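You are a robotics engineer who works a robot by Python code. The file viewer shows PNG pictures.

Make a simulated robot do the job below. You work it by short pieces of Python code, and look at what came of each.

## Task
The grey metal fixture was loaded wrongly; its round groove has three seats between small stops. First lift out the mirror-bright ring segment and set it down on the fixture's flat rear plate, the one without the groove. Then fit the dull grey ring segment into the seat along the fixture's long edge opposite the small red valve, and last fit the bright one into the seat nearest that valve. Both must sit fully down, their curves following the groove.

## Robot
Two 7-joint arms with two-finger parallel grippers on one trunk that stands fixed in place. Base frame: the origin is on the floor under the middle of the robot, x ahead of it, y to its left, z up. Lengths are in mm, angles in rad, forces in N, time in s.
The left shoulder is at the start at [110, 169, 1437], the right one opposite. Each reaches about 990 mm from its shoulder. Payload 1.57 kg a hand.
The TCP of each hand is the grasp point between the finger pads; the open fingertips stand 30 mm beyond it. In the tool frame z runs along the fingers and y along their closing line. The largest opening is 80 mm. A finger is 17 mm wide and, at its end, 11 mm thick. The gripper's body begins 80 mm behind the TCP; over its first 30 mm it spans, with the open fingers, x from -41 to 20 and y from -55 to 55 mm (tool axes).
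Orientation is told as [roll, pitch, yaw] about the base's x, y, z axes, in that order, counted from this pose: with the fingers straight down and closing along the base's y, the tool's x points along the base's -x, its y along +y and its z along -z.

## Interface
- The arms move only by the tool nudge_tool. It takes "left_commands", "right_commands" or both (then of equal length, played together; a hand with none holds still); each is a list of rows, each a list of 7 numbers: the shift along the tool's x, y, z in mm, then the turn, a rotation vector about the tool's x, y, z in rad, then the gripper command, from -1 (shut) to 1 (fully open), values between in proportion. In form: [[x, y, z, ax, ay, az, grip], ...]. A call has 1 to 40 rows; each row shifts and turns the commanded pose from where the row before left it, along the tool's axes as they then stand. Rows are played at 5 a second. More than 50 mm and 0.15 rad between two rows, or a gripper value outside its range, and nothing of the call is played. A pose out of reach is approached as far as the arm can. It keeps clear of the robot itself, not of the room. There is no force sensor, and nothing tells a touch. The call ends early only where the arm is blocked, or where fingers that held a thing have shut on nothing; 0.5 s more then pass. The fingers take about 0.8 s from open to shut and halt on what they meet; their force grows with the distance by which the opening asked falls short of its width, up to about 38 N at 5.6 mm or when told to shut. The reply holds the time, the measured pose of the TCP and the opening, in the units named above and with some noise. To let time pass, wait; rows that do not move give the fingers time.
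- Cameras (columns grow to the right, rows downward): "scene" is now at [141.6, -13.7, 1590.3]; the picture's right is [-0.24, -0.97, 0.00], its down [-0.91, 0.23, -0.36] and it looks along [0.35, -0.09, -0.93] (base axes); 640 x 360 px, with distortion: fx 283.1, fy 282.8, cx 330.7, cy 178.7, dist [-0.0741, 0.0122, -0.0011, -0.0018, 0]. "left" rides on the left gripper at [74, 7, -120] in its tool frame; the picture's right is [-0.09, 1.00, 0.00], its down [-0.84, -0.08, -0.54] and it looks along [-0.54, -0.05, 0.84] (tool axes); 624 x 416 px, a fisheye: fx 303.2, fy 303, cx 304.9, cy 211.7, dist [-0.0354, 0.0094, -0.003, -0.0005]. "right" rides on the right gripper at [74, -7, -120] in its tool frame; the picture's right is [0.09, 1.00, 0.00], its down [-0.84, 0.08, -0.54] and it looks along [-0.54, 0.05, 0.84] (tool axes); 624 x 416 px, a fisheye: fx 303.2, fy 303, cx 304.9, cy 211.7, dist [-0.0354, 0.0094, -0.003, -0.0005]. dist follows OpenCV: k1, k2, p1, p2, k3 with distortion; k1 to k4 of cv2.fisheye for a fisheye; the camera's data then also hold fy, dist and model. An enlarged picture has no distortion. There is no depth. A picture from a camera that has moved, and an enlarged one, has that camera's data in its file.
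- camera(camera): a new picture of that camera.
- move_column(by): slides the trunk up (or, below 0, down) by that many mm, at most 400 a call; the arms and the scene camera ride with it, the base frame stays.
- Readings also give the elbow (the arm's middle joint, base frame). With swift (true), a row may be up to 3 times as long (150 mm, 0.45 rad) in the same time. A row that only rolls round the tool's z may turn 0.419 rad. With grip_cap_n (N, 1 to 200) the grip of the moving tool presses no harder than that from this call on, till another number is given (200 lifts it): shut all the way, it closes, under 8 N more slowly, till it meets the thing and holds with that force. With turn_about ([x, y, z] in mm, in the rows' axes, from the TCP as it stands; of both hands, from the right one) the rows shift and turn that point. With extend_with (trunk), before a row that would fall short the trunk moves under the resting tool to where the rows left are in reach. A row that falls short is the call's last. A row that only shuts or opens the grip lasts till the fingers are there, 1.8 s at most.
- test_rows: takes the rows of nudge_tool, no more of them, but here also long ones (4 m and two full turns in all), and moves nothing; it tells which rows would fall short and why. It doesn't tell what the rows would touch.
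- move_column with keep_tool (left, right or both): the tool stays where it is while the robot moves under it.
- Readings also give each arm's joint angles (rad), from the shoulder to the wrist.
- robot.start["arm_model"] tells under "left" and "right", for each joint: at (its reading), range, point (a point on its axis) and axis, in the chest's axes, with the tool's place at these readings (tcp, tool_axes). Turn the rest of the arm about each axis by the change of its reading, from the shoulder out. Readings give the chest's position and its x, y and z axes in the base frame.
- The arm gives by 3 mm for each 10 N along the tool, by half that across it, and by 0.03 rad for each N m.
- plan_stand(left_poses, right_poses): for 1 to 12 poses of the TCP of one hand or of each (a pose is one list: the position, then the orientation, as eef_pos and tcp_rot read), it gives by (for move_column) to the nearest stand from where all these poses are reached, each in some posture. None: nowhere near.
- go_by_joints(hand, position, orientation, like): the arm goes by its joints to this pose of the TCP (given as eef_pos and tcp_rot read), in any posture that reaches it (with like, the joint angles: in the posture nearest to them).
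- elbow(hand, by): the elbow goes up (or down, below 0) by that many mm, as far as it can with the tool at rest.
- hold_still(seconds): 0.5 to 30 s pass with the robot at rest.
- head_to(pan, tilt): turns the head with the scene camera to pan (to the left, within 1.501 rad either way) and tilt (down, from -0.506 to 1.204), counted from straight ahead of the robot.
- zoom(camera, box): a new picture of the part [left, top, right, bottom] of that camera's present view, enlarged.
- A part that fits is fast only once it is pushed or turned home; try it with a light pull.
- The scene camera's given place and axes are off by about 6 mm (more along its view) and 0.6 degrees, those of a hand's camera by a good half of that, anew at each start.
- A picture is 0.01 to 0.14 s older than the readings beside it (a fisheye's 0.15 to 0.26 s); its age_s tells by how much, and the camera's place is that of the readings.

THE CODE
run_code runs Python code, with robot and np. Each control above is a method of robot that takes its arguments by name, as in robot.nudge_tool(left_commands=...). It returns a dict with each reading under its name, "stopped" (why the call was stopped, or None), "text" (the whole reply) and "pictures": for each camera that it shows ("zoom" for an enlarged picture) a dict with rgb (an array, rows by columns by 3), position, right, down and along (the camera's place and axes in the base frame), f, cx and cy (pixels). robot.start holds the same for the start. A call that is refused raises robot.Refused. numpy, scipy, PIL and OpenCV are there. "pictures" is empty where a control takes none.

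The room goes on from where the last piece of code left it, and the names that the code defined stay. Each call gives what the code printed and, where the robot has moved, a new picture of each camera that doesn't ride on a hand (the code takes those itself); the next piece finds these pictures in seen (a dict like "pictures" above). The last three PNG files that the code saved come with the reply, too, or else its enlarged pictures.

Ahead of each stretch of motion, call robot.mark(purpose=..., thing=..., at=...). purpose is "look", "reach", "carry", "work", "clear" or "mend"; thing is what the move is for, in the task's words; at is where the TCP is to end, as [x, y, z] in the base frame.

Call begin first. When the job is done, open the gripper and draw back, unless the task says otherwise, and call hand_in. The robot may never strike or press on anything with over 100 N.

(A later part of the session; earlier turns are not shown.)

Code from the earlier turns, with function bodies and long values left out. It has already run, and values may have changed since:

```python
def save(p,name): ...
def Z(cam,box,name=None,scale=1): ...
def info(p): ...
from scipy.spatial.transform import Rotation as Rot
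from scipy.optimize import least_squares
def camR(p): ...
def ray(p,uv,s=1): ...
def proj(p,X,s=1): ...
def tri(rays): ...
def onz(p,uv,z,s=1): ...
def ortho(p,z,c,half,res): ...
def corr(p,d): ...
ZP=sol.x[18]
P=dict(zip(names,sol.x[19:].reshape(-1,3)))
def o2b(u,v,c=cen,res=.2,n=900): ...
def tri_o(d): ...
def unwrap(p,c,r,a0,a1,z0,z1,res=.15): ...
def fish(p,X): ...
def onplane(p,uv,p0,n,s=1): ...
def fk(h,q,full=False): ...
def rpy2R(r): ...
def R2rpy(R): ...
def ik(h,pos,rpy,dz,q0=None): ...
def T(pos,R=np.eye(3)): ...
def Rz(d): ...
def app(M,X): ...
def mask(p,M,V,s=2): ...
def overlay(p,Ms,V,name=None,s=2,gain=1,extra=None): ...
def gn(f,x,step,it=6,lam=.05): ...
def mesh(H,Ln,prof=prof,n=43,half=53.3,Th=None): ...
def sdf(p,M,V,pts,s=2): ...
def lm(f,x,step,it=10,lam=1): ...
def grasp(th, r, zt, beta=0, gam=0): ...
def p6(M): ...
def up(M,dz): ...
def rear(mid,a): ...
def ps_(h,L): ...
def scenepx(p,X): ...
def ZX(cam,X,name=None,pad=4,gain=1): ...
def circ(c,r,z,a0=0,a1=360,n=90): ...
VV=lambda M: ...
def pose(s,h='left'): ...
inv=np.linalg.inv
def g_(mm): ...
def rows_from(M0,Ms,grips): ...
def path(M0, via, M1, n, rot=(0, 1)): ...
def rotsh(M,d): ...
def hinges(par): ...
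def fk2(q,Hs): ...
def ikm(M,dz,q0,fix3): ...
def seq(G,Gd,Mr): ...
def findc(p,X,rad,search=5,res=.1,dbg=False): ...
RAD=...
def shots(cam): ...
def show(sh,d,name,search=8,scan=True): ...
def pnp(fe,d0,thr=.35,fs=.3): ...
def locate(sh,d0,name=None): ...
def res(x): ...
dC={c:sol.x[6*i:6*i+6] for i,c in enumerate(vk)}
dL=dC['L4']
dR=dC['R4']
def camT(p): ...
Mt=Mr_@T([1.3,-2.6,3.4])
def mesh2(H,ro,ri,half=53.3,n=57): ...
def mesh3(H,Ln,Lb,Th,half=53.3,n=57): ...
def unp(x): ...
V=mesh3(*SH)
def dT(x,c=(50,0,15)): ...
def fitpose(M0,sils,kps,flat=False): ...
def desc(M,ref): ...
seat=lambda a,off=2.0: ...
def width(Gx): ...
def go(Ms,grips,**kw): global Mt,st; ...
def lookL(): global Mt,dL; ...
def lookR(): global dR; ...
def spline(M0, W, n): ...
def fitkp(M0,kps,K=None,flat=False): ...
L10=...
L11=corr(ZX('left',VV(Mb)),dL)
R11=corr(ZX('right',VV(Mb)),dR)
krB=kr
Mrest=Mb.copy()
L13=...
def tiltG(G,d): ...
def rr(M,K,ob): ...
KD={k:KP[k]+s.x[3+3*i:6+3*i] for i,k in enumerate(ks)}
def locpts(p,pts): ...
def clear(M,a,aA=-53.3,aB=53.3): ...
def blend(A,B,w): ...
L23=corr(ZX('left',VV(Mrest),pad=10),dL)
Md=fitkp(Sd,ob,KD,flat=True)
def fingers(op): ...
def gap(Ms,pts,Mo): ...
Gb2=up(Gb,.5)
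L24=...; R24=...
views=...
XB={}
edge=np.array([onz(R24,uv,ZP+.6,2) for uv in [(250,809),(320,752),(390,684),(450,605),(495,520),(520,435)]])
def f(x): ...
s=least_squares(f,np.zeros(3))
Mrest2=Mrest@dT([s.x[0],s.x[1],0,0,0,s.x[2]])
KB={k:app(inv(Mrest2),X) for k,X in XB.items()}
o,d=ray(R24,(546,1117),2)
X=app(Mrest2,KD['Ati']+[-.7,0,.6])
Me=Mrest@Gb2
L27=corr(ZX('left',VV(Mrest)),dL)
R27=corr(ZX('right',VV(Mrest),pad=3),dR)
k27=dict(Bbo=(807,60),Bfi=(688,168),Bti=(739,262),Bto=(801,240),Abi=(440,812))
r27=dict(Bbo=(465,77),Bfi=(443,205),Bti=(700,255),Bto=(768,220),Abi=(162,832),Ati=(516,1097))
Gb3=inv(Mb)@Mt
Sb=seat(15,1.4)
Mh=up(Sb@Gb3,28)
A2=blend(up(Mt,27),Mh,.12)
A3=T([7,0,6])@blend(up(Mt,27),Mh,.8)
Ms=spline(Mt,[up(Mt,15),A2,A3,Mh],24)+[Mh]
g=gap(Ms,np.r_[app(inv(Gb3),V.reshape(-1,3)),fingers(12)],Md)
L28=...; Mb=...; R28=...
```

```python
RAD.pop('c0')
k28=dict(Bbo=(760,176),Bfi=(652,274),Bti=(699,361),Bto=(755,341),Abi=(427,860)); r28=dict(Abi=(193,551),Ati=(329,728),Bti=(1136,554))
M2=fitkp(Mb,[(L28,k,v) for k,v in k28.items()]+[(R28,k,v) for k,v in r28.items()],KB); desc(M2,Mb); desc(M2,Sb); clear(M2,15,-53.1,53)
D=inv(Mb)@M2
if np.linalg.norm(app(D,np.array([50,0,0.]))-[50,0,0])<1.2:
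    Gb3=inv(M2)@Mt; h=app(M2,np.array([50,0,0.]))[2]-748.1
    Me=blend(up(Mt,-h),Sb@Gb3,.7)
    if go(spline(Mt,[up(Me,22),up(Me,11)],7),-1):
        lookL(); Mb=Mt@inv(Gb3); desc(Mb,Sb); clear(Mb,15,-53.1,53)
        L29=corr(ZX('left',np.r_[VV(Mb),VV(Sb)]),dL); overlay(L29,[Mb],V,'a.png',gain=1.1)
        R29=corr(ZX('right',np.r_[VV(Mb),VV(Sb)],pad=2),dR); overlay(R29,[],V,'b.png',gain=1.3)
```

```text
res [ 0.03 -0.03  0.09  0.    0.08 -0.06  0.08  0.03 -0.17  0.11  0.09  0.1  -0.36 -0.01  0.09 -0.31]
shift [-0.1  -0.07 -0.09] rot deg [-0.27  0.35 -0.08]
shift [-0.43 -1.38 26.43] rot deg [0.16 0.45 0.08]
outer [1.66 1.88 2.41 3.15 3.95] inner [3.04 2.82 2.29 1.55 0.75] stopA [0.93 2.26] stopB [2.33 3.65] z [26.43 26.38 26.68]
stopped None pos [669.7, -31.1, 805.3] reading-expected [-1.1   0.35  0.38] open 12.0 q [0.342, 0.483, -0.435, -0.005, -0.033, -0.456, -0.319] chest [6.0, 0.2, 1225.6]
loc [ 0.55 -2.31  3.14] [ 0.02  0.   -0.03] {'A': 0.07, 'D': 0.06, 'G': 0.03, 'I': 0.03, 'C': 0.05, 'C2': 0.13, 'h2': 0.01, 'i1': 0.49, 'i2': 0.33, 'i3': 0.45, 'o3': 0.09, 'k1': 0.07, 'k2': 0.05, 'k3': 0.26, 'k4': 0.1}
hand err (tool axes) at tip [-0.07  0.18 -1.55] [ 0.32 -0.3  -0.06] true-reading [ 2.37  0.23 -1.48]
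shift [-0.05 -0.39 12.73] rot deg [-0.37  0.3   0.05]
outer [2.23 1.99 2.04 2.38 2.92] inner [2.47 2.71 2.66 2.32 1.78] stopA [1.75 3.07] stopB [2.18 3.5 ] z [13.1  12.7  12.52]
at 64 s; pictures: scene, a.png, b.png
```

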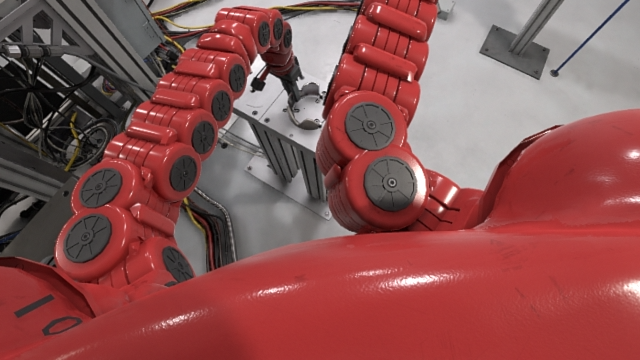

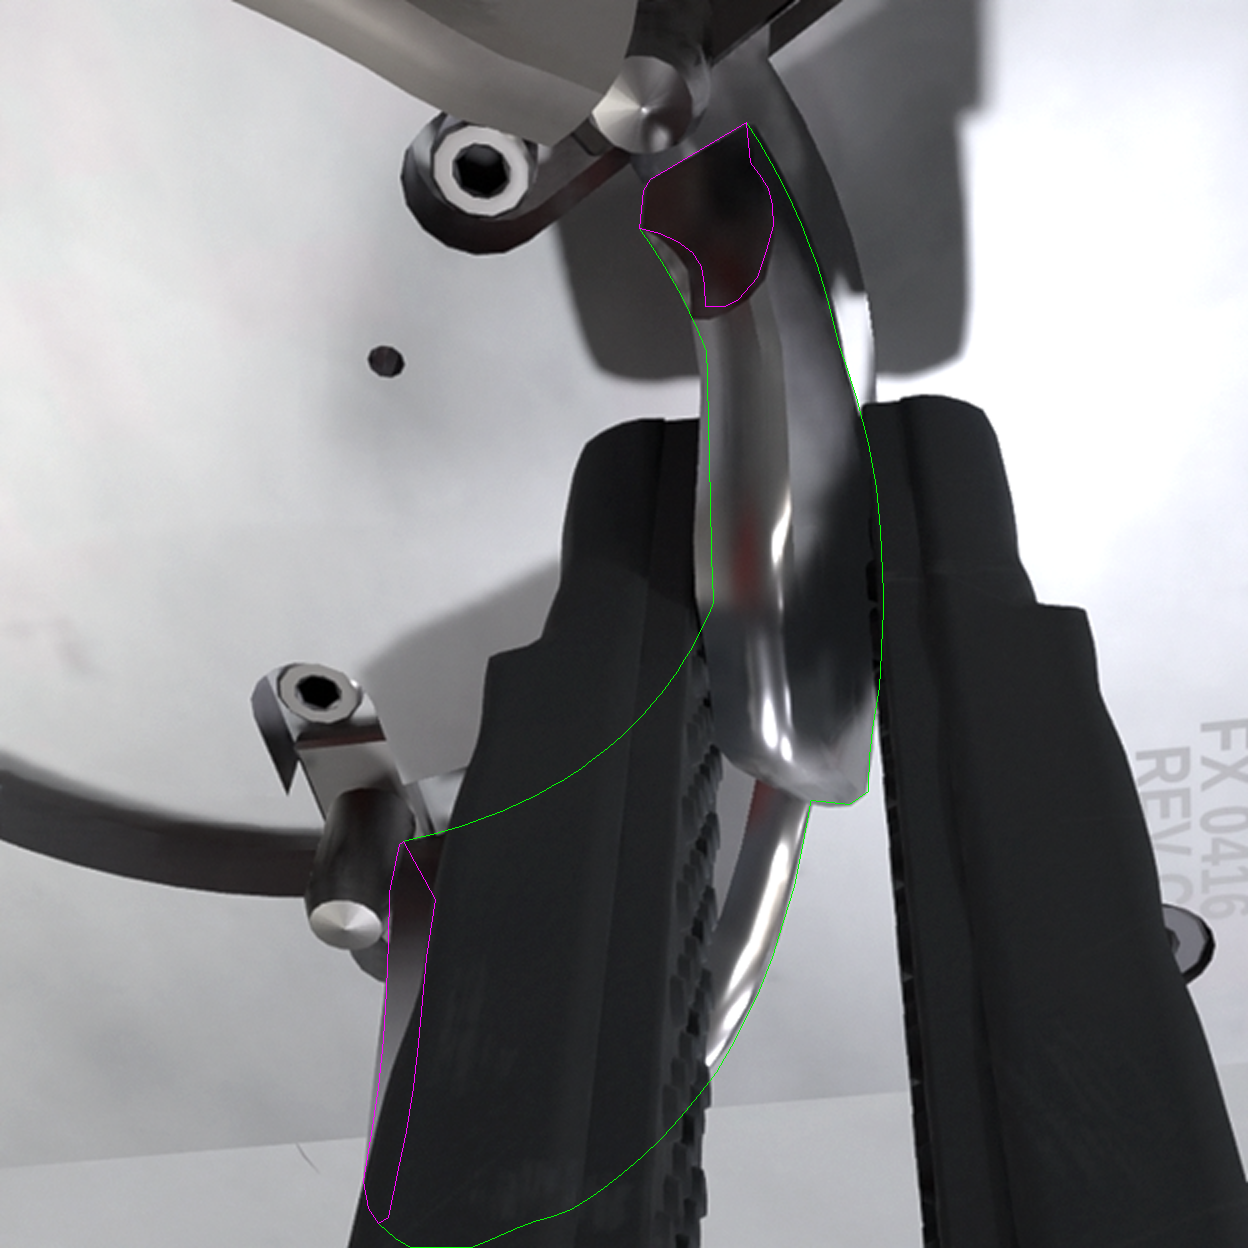

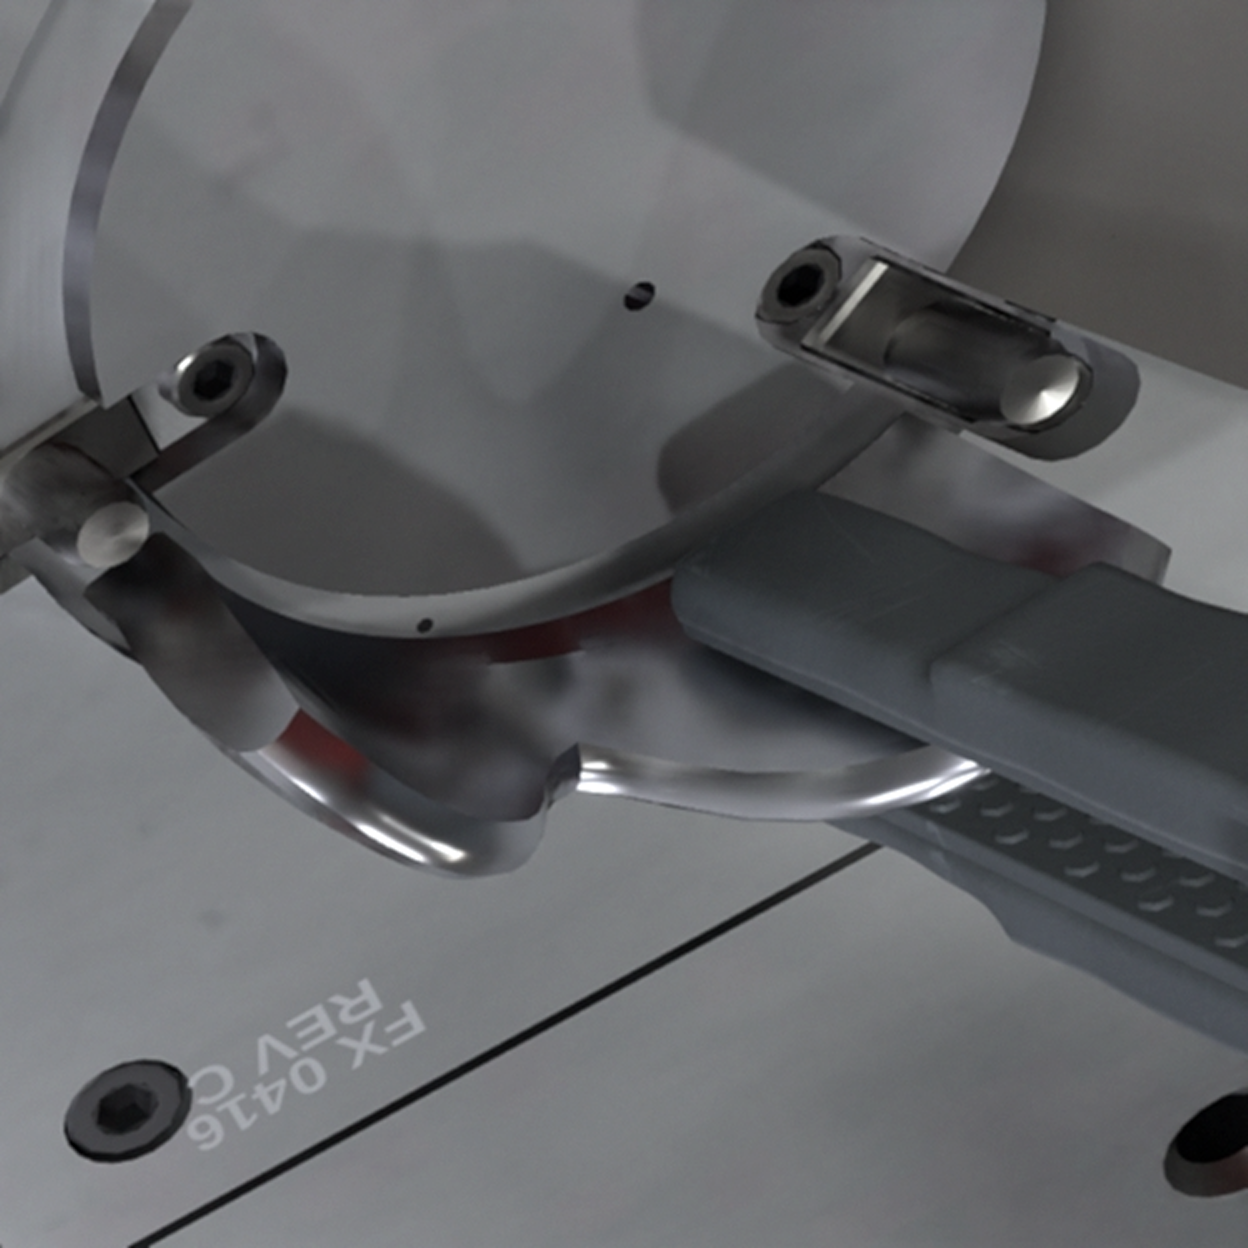

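```python
Me=blend(up(Mt,-12.73),Sb@Gb3,.5)
if go(path(Mt,[],up(Me,-.7),7),-1):
    lookL(); Mb=Mt@inv(Gb3); desc(Mb,Sb); clear(Mb,15,-53.1,53)
    L30=corr(ZX('left',VV(Sb)),dL); overlay(L30,[Mb],V,'a.png',gain=1.1)
    R30=corr(ZX('right',VV(Sb),pad=2),dR); overlay(R30,[],V,'b.png',gain=1.3)
```

```text
stopped None pos [669.7, -31.5, 793.5] reading-expected [ 0.09 -0.43  1.54] open 12.0 q [0.321, 0.482, -0.422, -0.014, -0.045, -0.442, -0.318] chest [5.9, 0.1, 1225.7]
loc [ 2.12 -2.48  2.83] [ 0.01 -0.4  -0.42] {'A': 0.07, 'D': 0.09, 'G': 0.04, 'I': 0.05, 'C': 0.03, 'C2': 0.11, 'h2': 0.09, 'i1': 0.36, 'i2': 0.32, 'i3': 0.45, 'o3': 0.1, 'k1': 0.04, 'k2': 0.05, 'k3': 0.3, 'k4': 0.04}
hand err (tool axes) at tip [ 0.01  0.76 -2.1 ] [ 0.06  0.02 -0.13] true-reading [ 2.73  1.4  -0.94]
shift [0.6  0.39 1.38] rot deg [-0.2   0.22  0.15]
outer [2.37 1.71 1.39 1.49 1.98] inner [2.33 2.99 3.31 3.21 2.73] stopA [2.74 4.08] stopB [2.31 3.61] z [1.6  1.35 1.29]
at 66 s; pictures: scene, a.png, b.png
```

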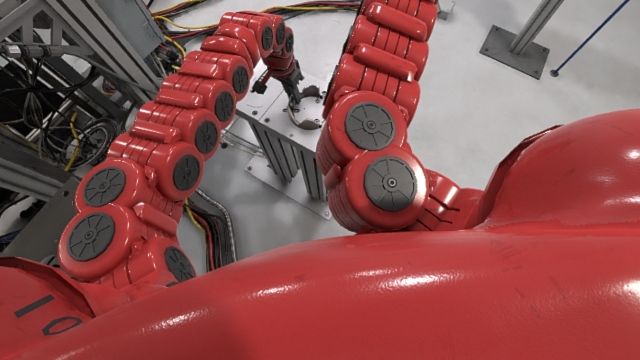

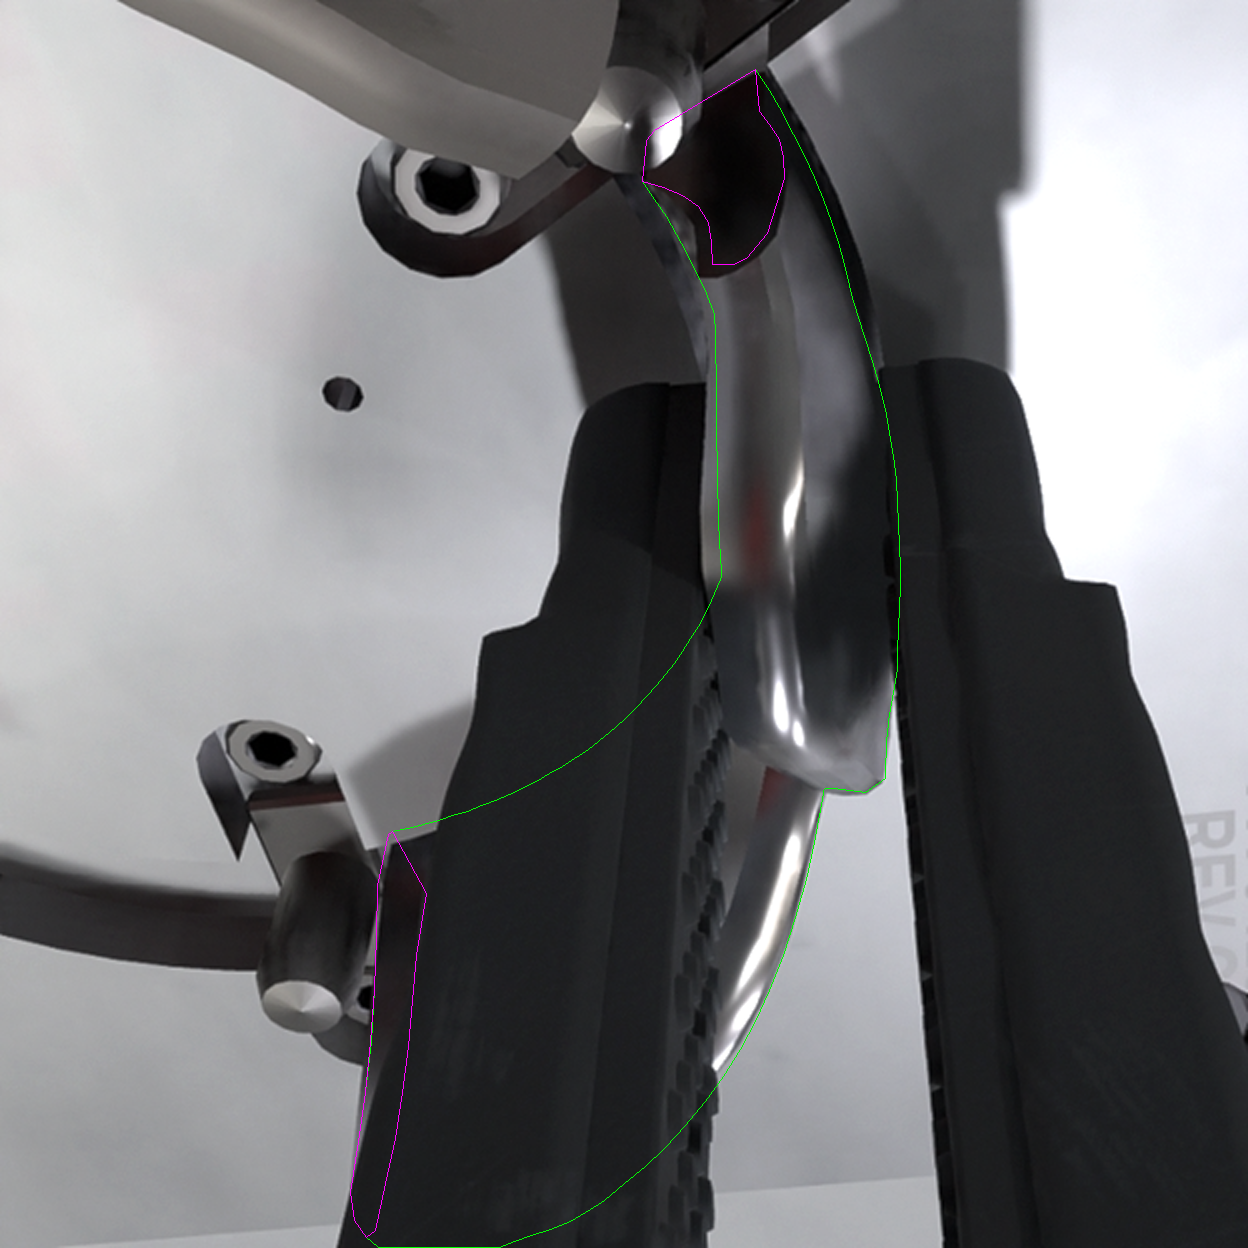

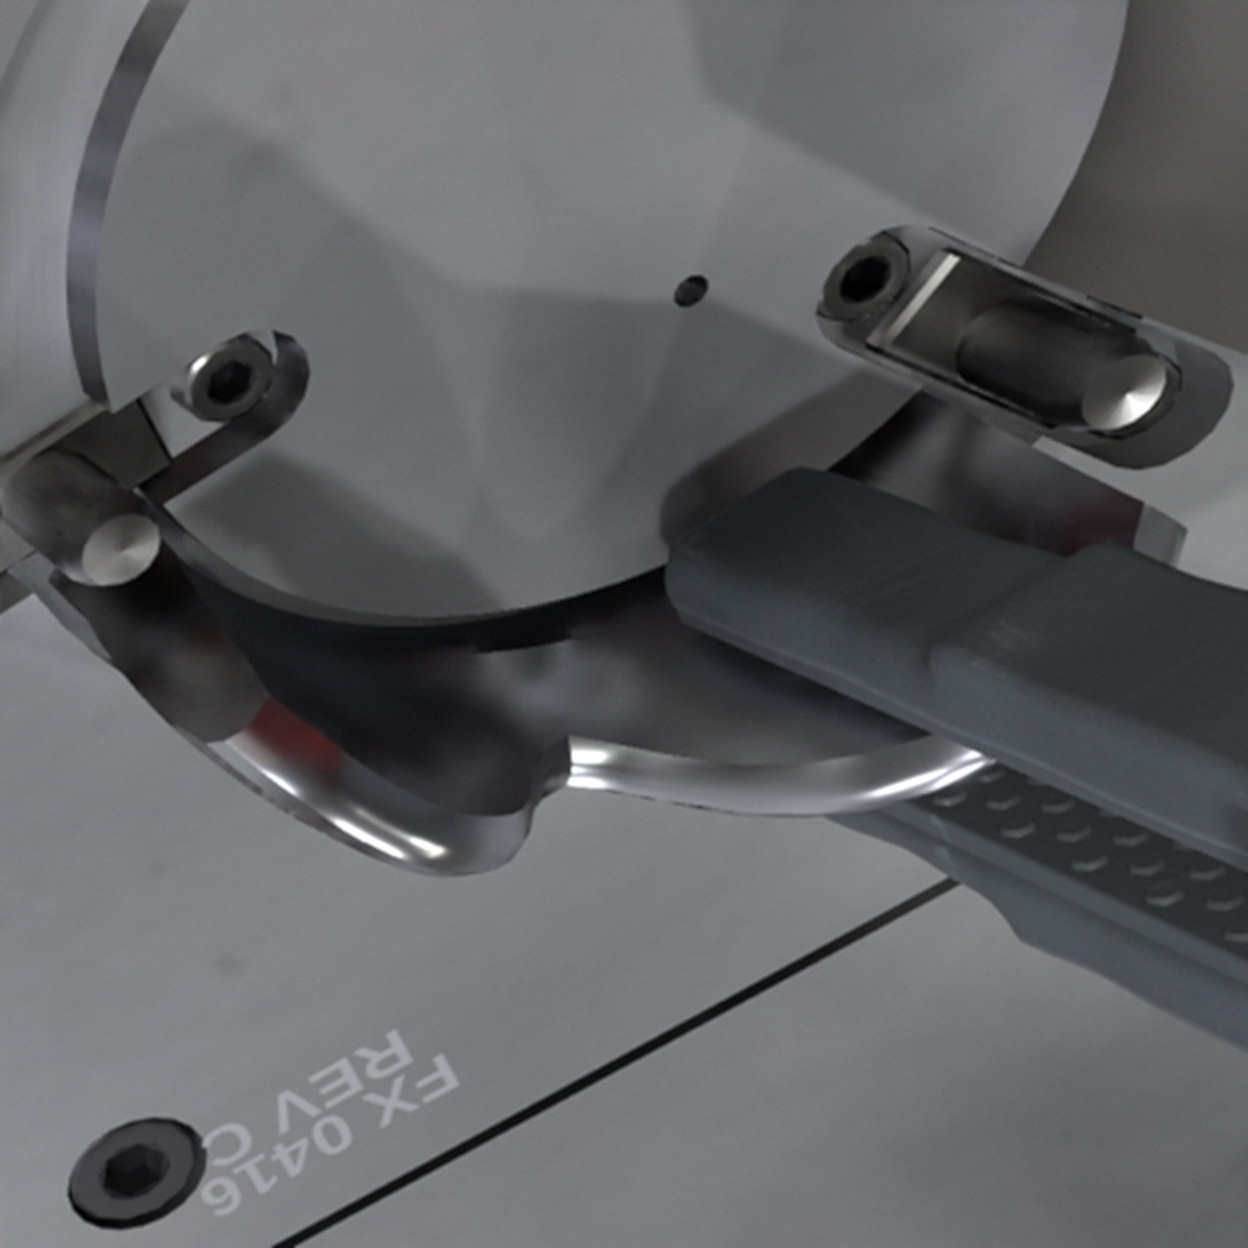

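```python
robot.mark(purpose='work',thing='mirror-bright ring segment',at=p6(Sb@Gb3)[:3])
if go([up(Mt,-.8),up(Mt,-1.4)],-1):
    lookL(); Mb=Mt@inv(Gb3); desc(Mb,Sb); clear(Mb,15,-53.1,53)
    L31=corr(ZX('left',VV(Sb)),dL); overlay(L31,[Mb],V,'a.png',gain=1.1)
```

```text
stopped None pos [670.0, -31.0, 793.3] reading-expected [0.29 0.49 1.2 ] open 12.0 q [0.319, 0.482, -0.421, -0.012, -0.045, -0.442, -0.321] chest [5.5, 0.2, 1225.7]
loc [-0.18 -3.17  4.97] [-0.   -0.03 -0.01] {'A': 0.07, 'D': 0.09, 'G': 0.04, 'I': 0.03, 'C': 0.04, 'C2': 0.11, 'h2': 0.1, 'i1': 0.34, 'i2': 0.31, 'i3': 0.46, 'o3': 0.13, 'k1': 0.07, 'k2': 0.06, 'k3': 0.24, 'k4': 0.11}
hand err (tool axes) at tip [ 0.13 -0.55  0.16] [-0.2  -0.09  0.12] true-reading [ 1.88  0.58 -2.31]
shift [ 0.12  0.24 -0.19] rot deg [-0.18 -0.01  0.06]
outer [2.62 2.12 1.88 1.96 2.33] inner [2.08 2.58 2.82 2.74 2.37] stopA [2.21 3.53] stopB [2.01 3.32] z [-0.05 -0.19 -0.34]
at 66 s; pictures: scene, a.png
```

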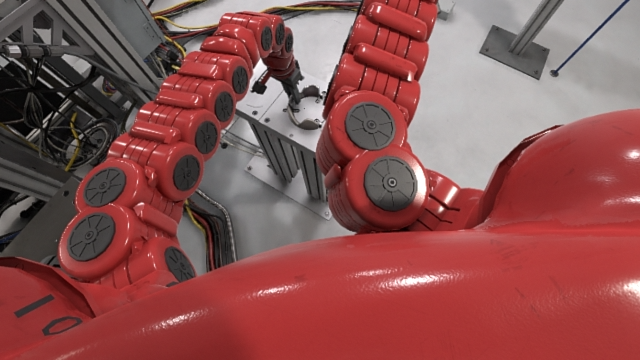

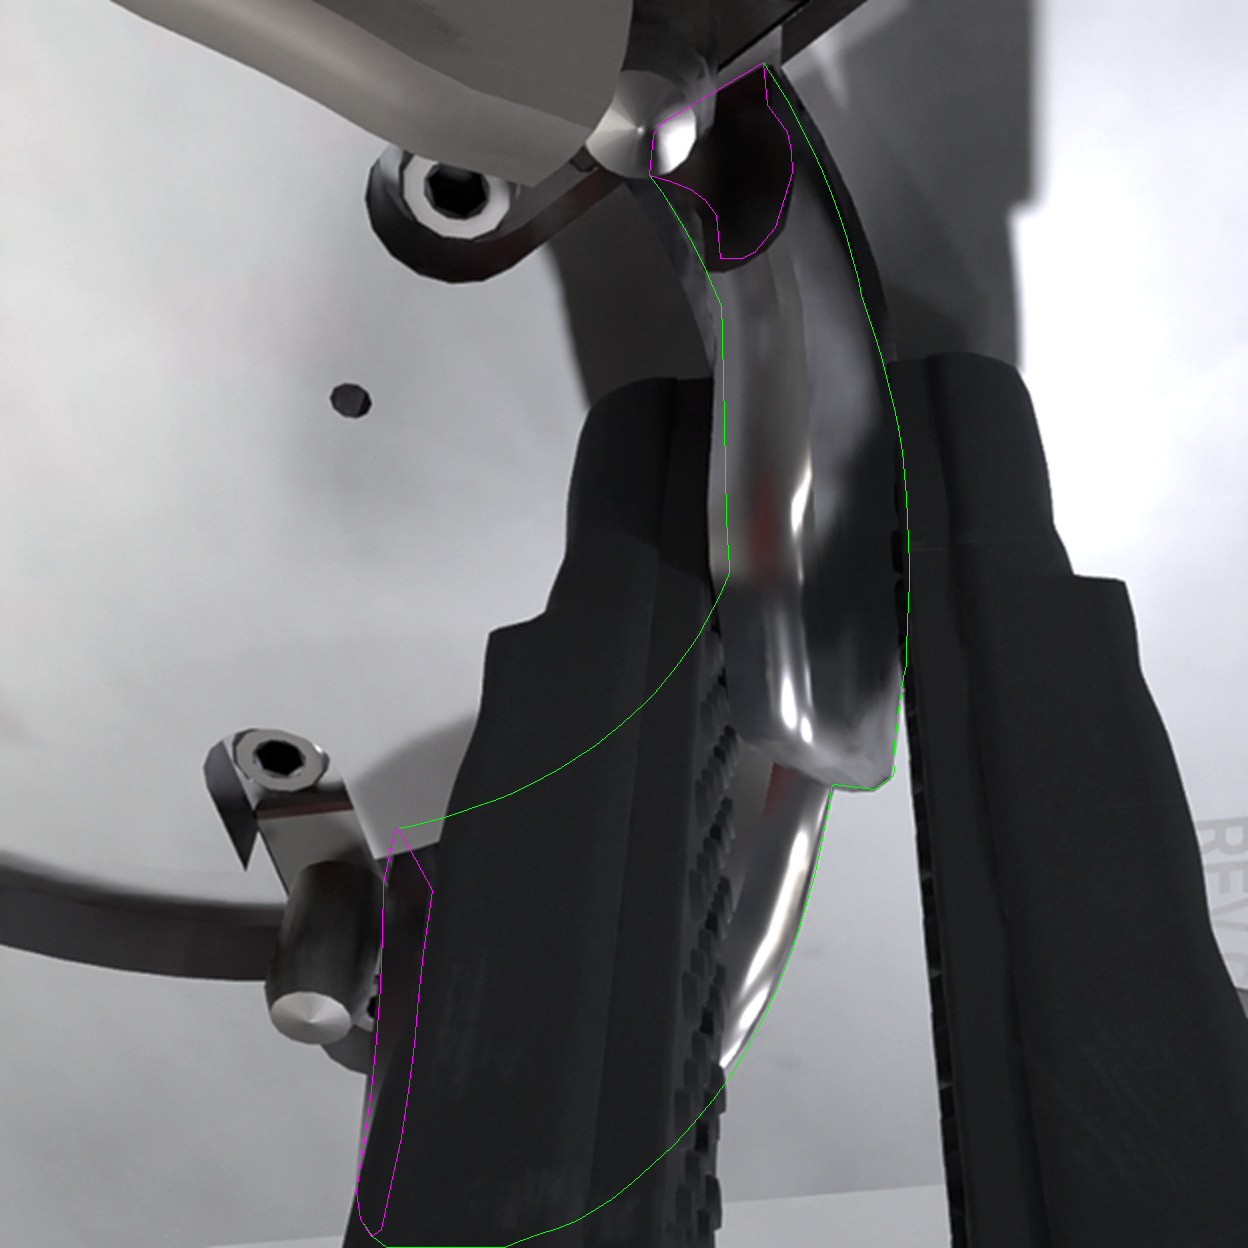

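```python
Mf=T([0,25,135])@Mt
Ms=[Mt,Mt]+spline(Mt,[up(Mt,55),Mf],11); z=np.array([m[2,3]-Mt[2,3] for m in Ms]); gr=np.interp(z,[0,45,130],[g_(32),g_(34),1]); gr[0]=g_(18)
print(gap(Ms,fingers(34),Mb),gap(Ms,fingers(34),Md))
robot.mark(purpose='clear',thing='mirror-bright ring segment',at=p6(Mf)[:3])
if go(Ms,gr):
    lookL(); lookR()
    L32=corr(ZX('left',np.r_[VV(Mb),VV(Md)],pad=2),dL); overlay(L32,[],V,'a.png',gain=1.1)
    R32=corr(ZX('right',np.r_[VV(Mb),VV(Md)],pad=1),dR); overlay(R32,[Md,Mb],V,'b.png',gain=1.3)
    S32=corr(ZX('scene',np.r_[VV(Mb),VV(Md),[P['G']]],pad=4),dC['S']); overlay(S32,[],V,'c.png')
    for nm,M,K in [('dull',Md,KD),('bright',Mb,KB)]:
        for k in ['Bti','Ati']: print(nm,k,proj(L32,app(M,K[k]),2),proj(R32,app(M,K[k]),2))
```

```text
[  9.   9.   9.  10.  12.  15.  27.  42.  58.  72.  86.  96. 103.] [ 27.  27.  28.  30.  31.  34.  42.  52.  63.  75.  86.  96. 101.]
stopped None pos [669.4, -6.9, 927.3] reading-expected [-0.84 -0.63 -1.05] open 78.7 q [0.517, 0.522, -0.527, 0.063, 0.045, -0.572, -0.295] chest [4.2, -0.5, 1234.3]
loc [ 1.03 -1.36  2.19] [-0.   -0.05 -0.07] {'A': 0.1, 'B': 0.1, 'D': 0.08, 'E': 0.05, 'F': 0.07, 'G': 0.03, 'H': 0.27, 'I': 0.22, 'C': 0.06, 'C2': 0.1, 'h2': 0.04, 'i1': 0.46, 'i2': 0.31, 'i3': 0.5, 'o2': 0.38, 'o3': 0.07, 'k1': 0.09, 'k2': 0.05, 'k3': 0.17, 'k4': 0.12}
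hand err (tool axes) at tip [-0.65 -0.05  0.19] [-0.06  0.18 -0.02] true-reading [ 2.91  0.89 -1.41]
loc [-1.21  2.94 -0.92] [0.14 0.01 0.11] {'A': 0.02, 'B': 0.08, 'D': 0.09, 'E': 0.07, 'F': 0.04, 'G': 0.03, 'H': 0.09, 'I': 0.02, 'C': 0.04, 'C2': 0.1, 'h2': 0.03, 'i1': 0.23, 'i2': 0.62, 'i3': 0.92, 'o1': 0.05, 'o2': 0.13, 'k1': 0.06, 'k2': 0.04, 'k3': 0.04, 'k4': 0.14}
dull Bti [[161.51 506.39]] [[662.19 282.56]]
dull Ati [[961.84 410.68]] [[902.44 836.16]]
bright Bti [[1060.7   495.73]] [[759.65 901.75]]
bright Ati [[ 834.53 1192.56]] [[ 176.38 1029.69]]
at 70 s; pictures: scene, a.png, b.png, c.png
```

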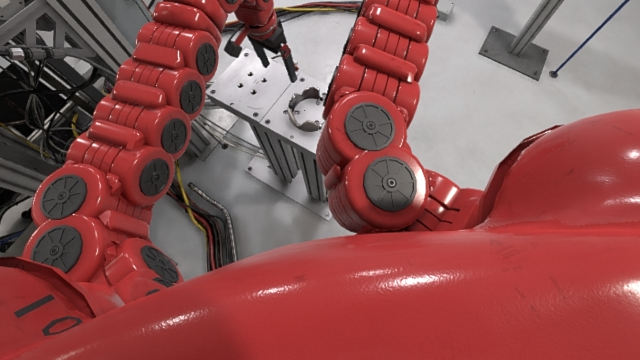

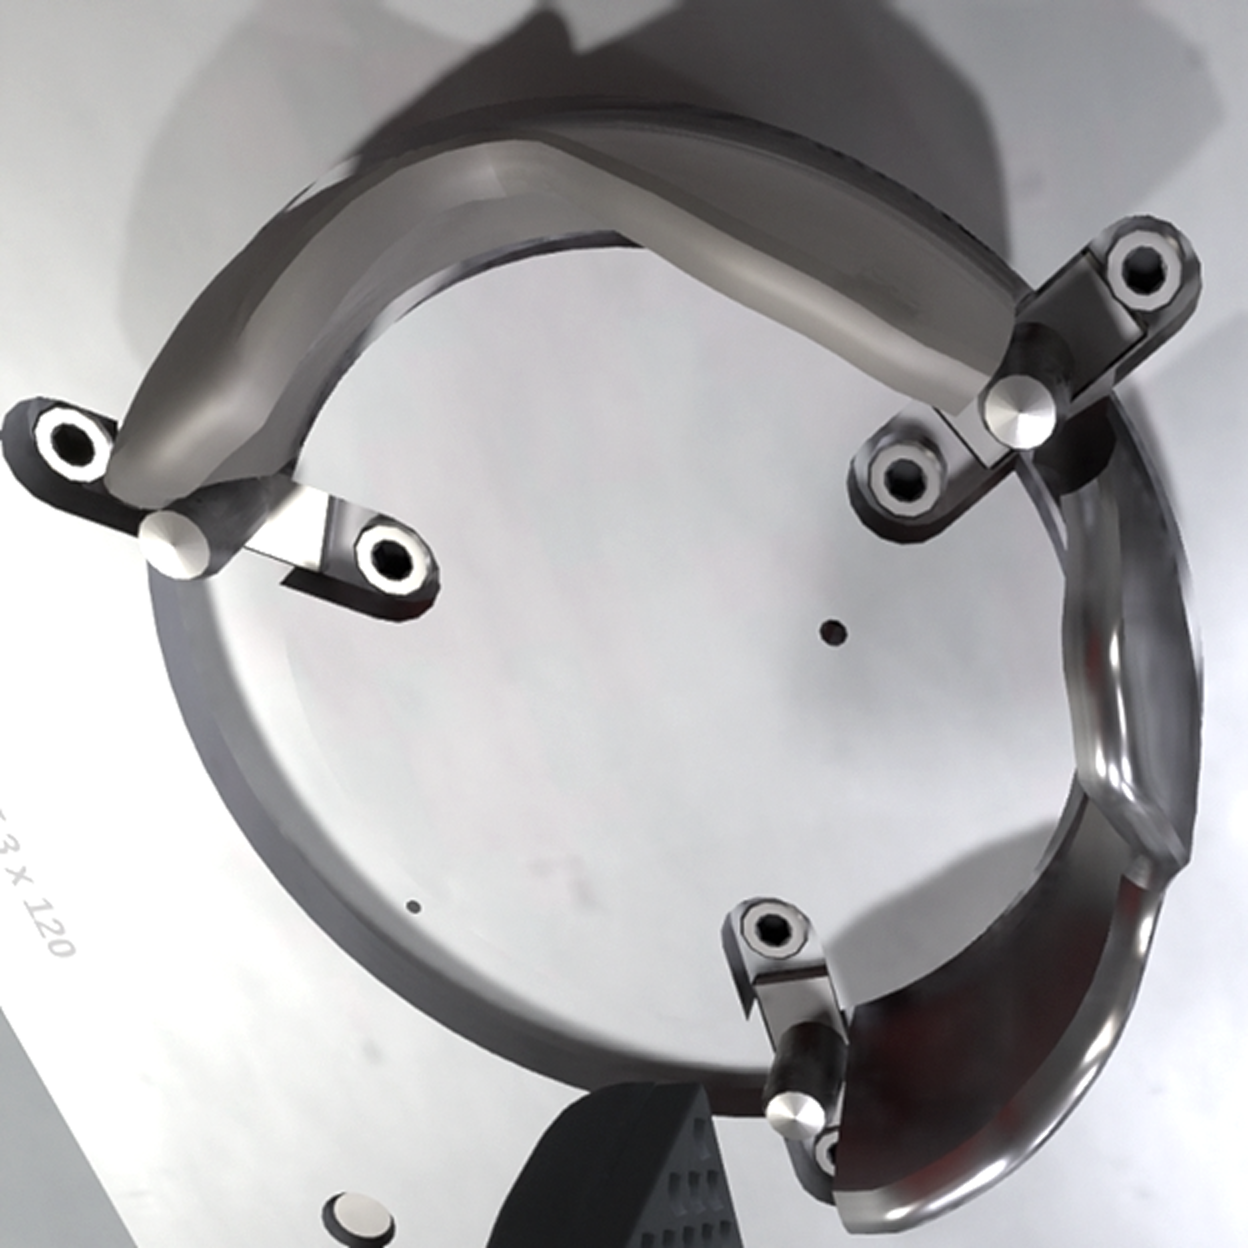

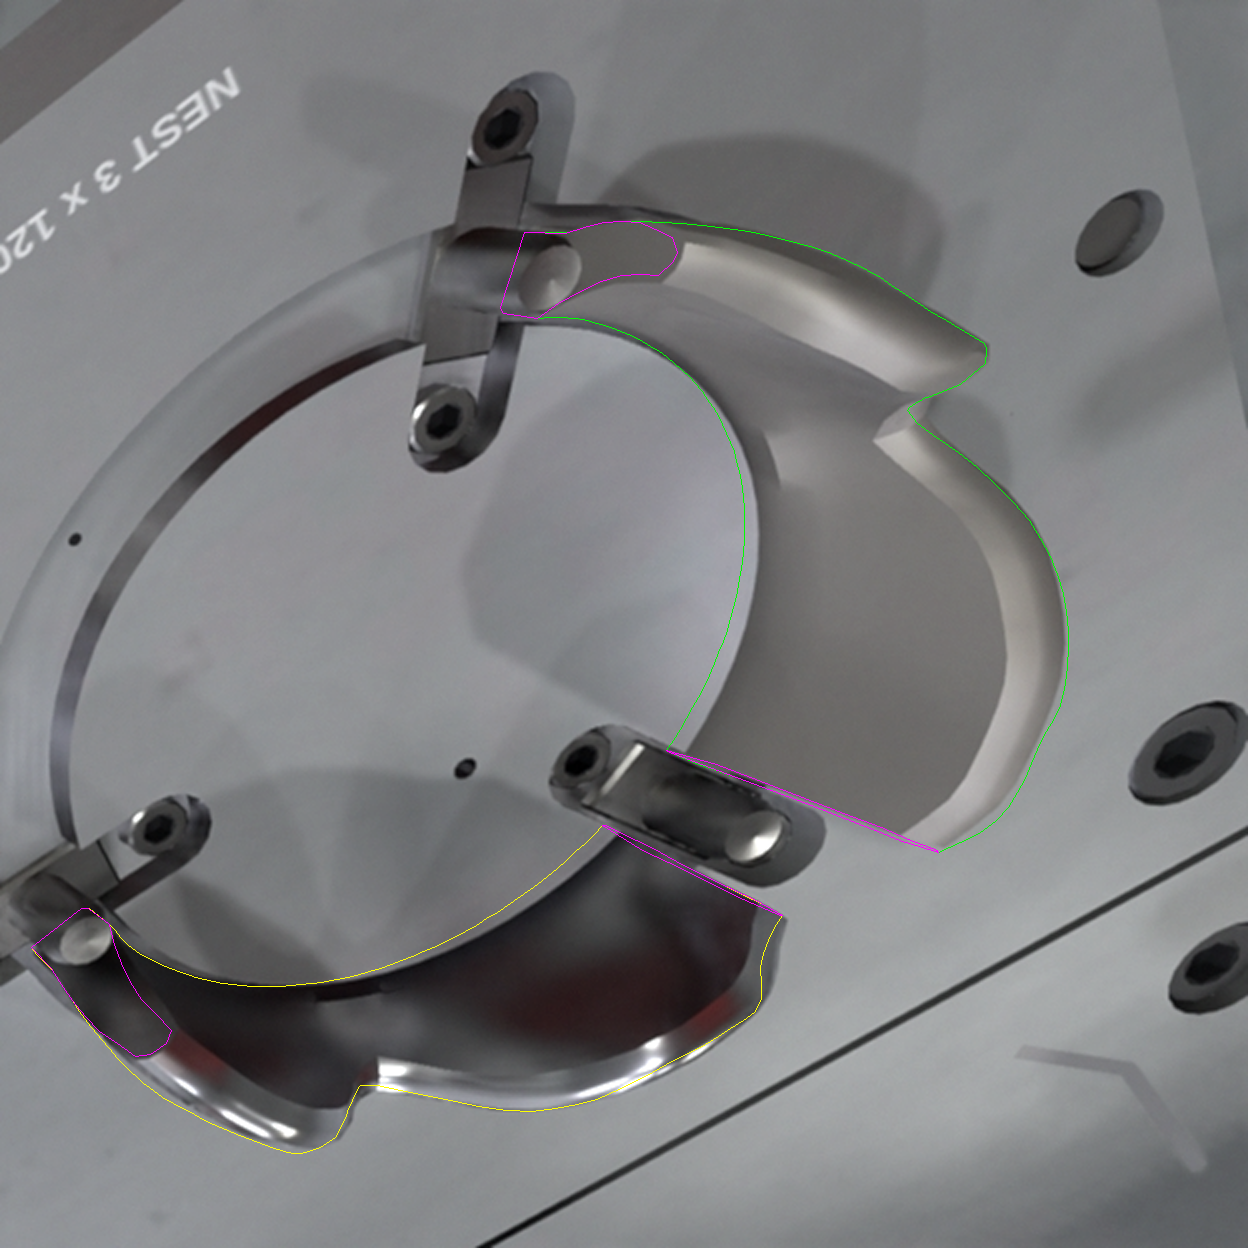

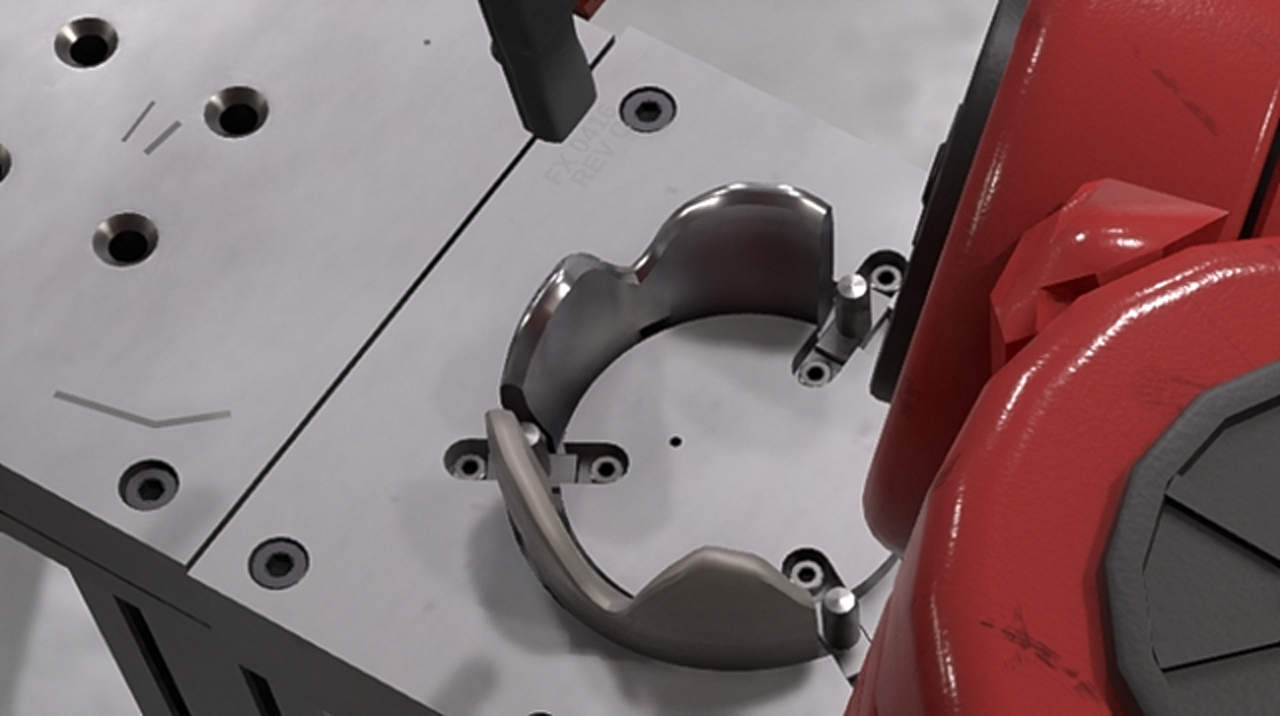

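Request:
hand_in()

```text
Handed in.
```

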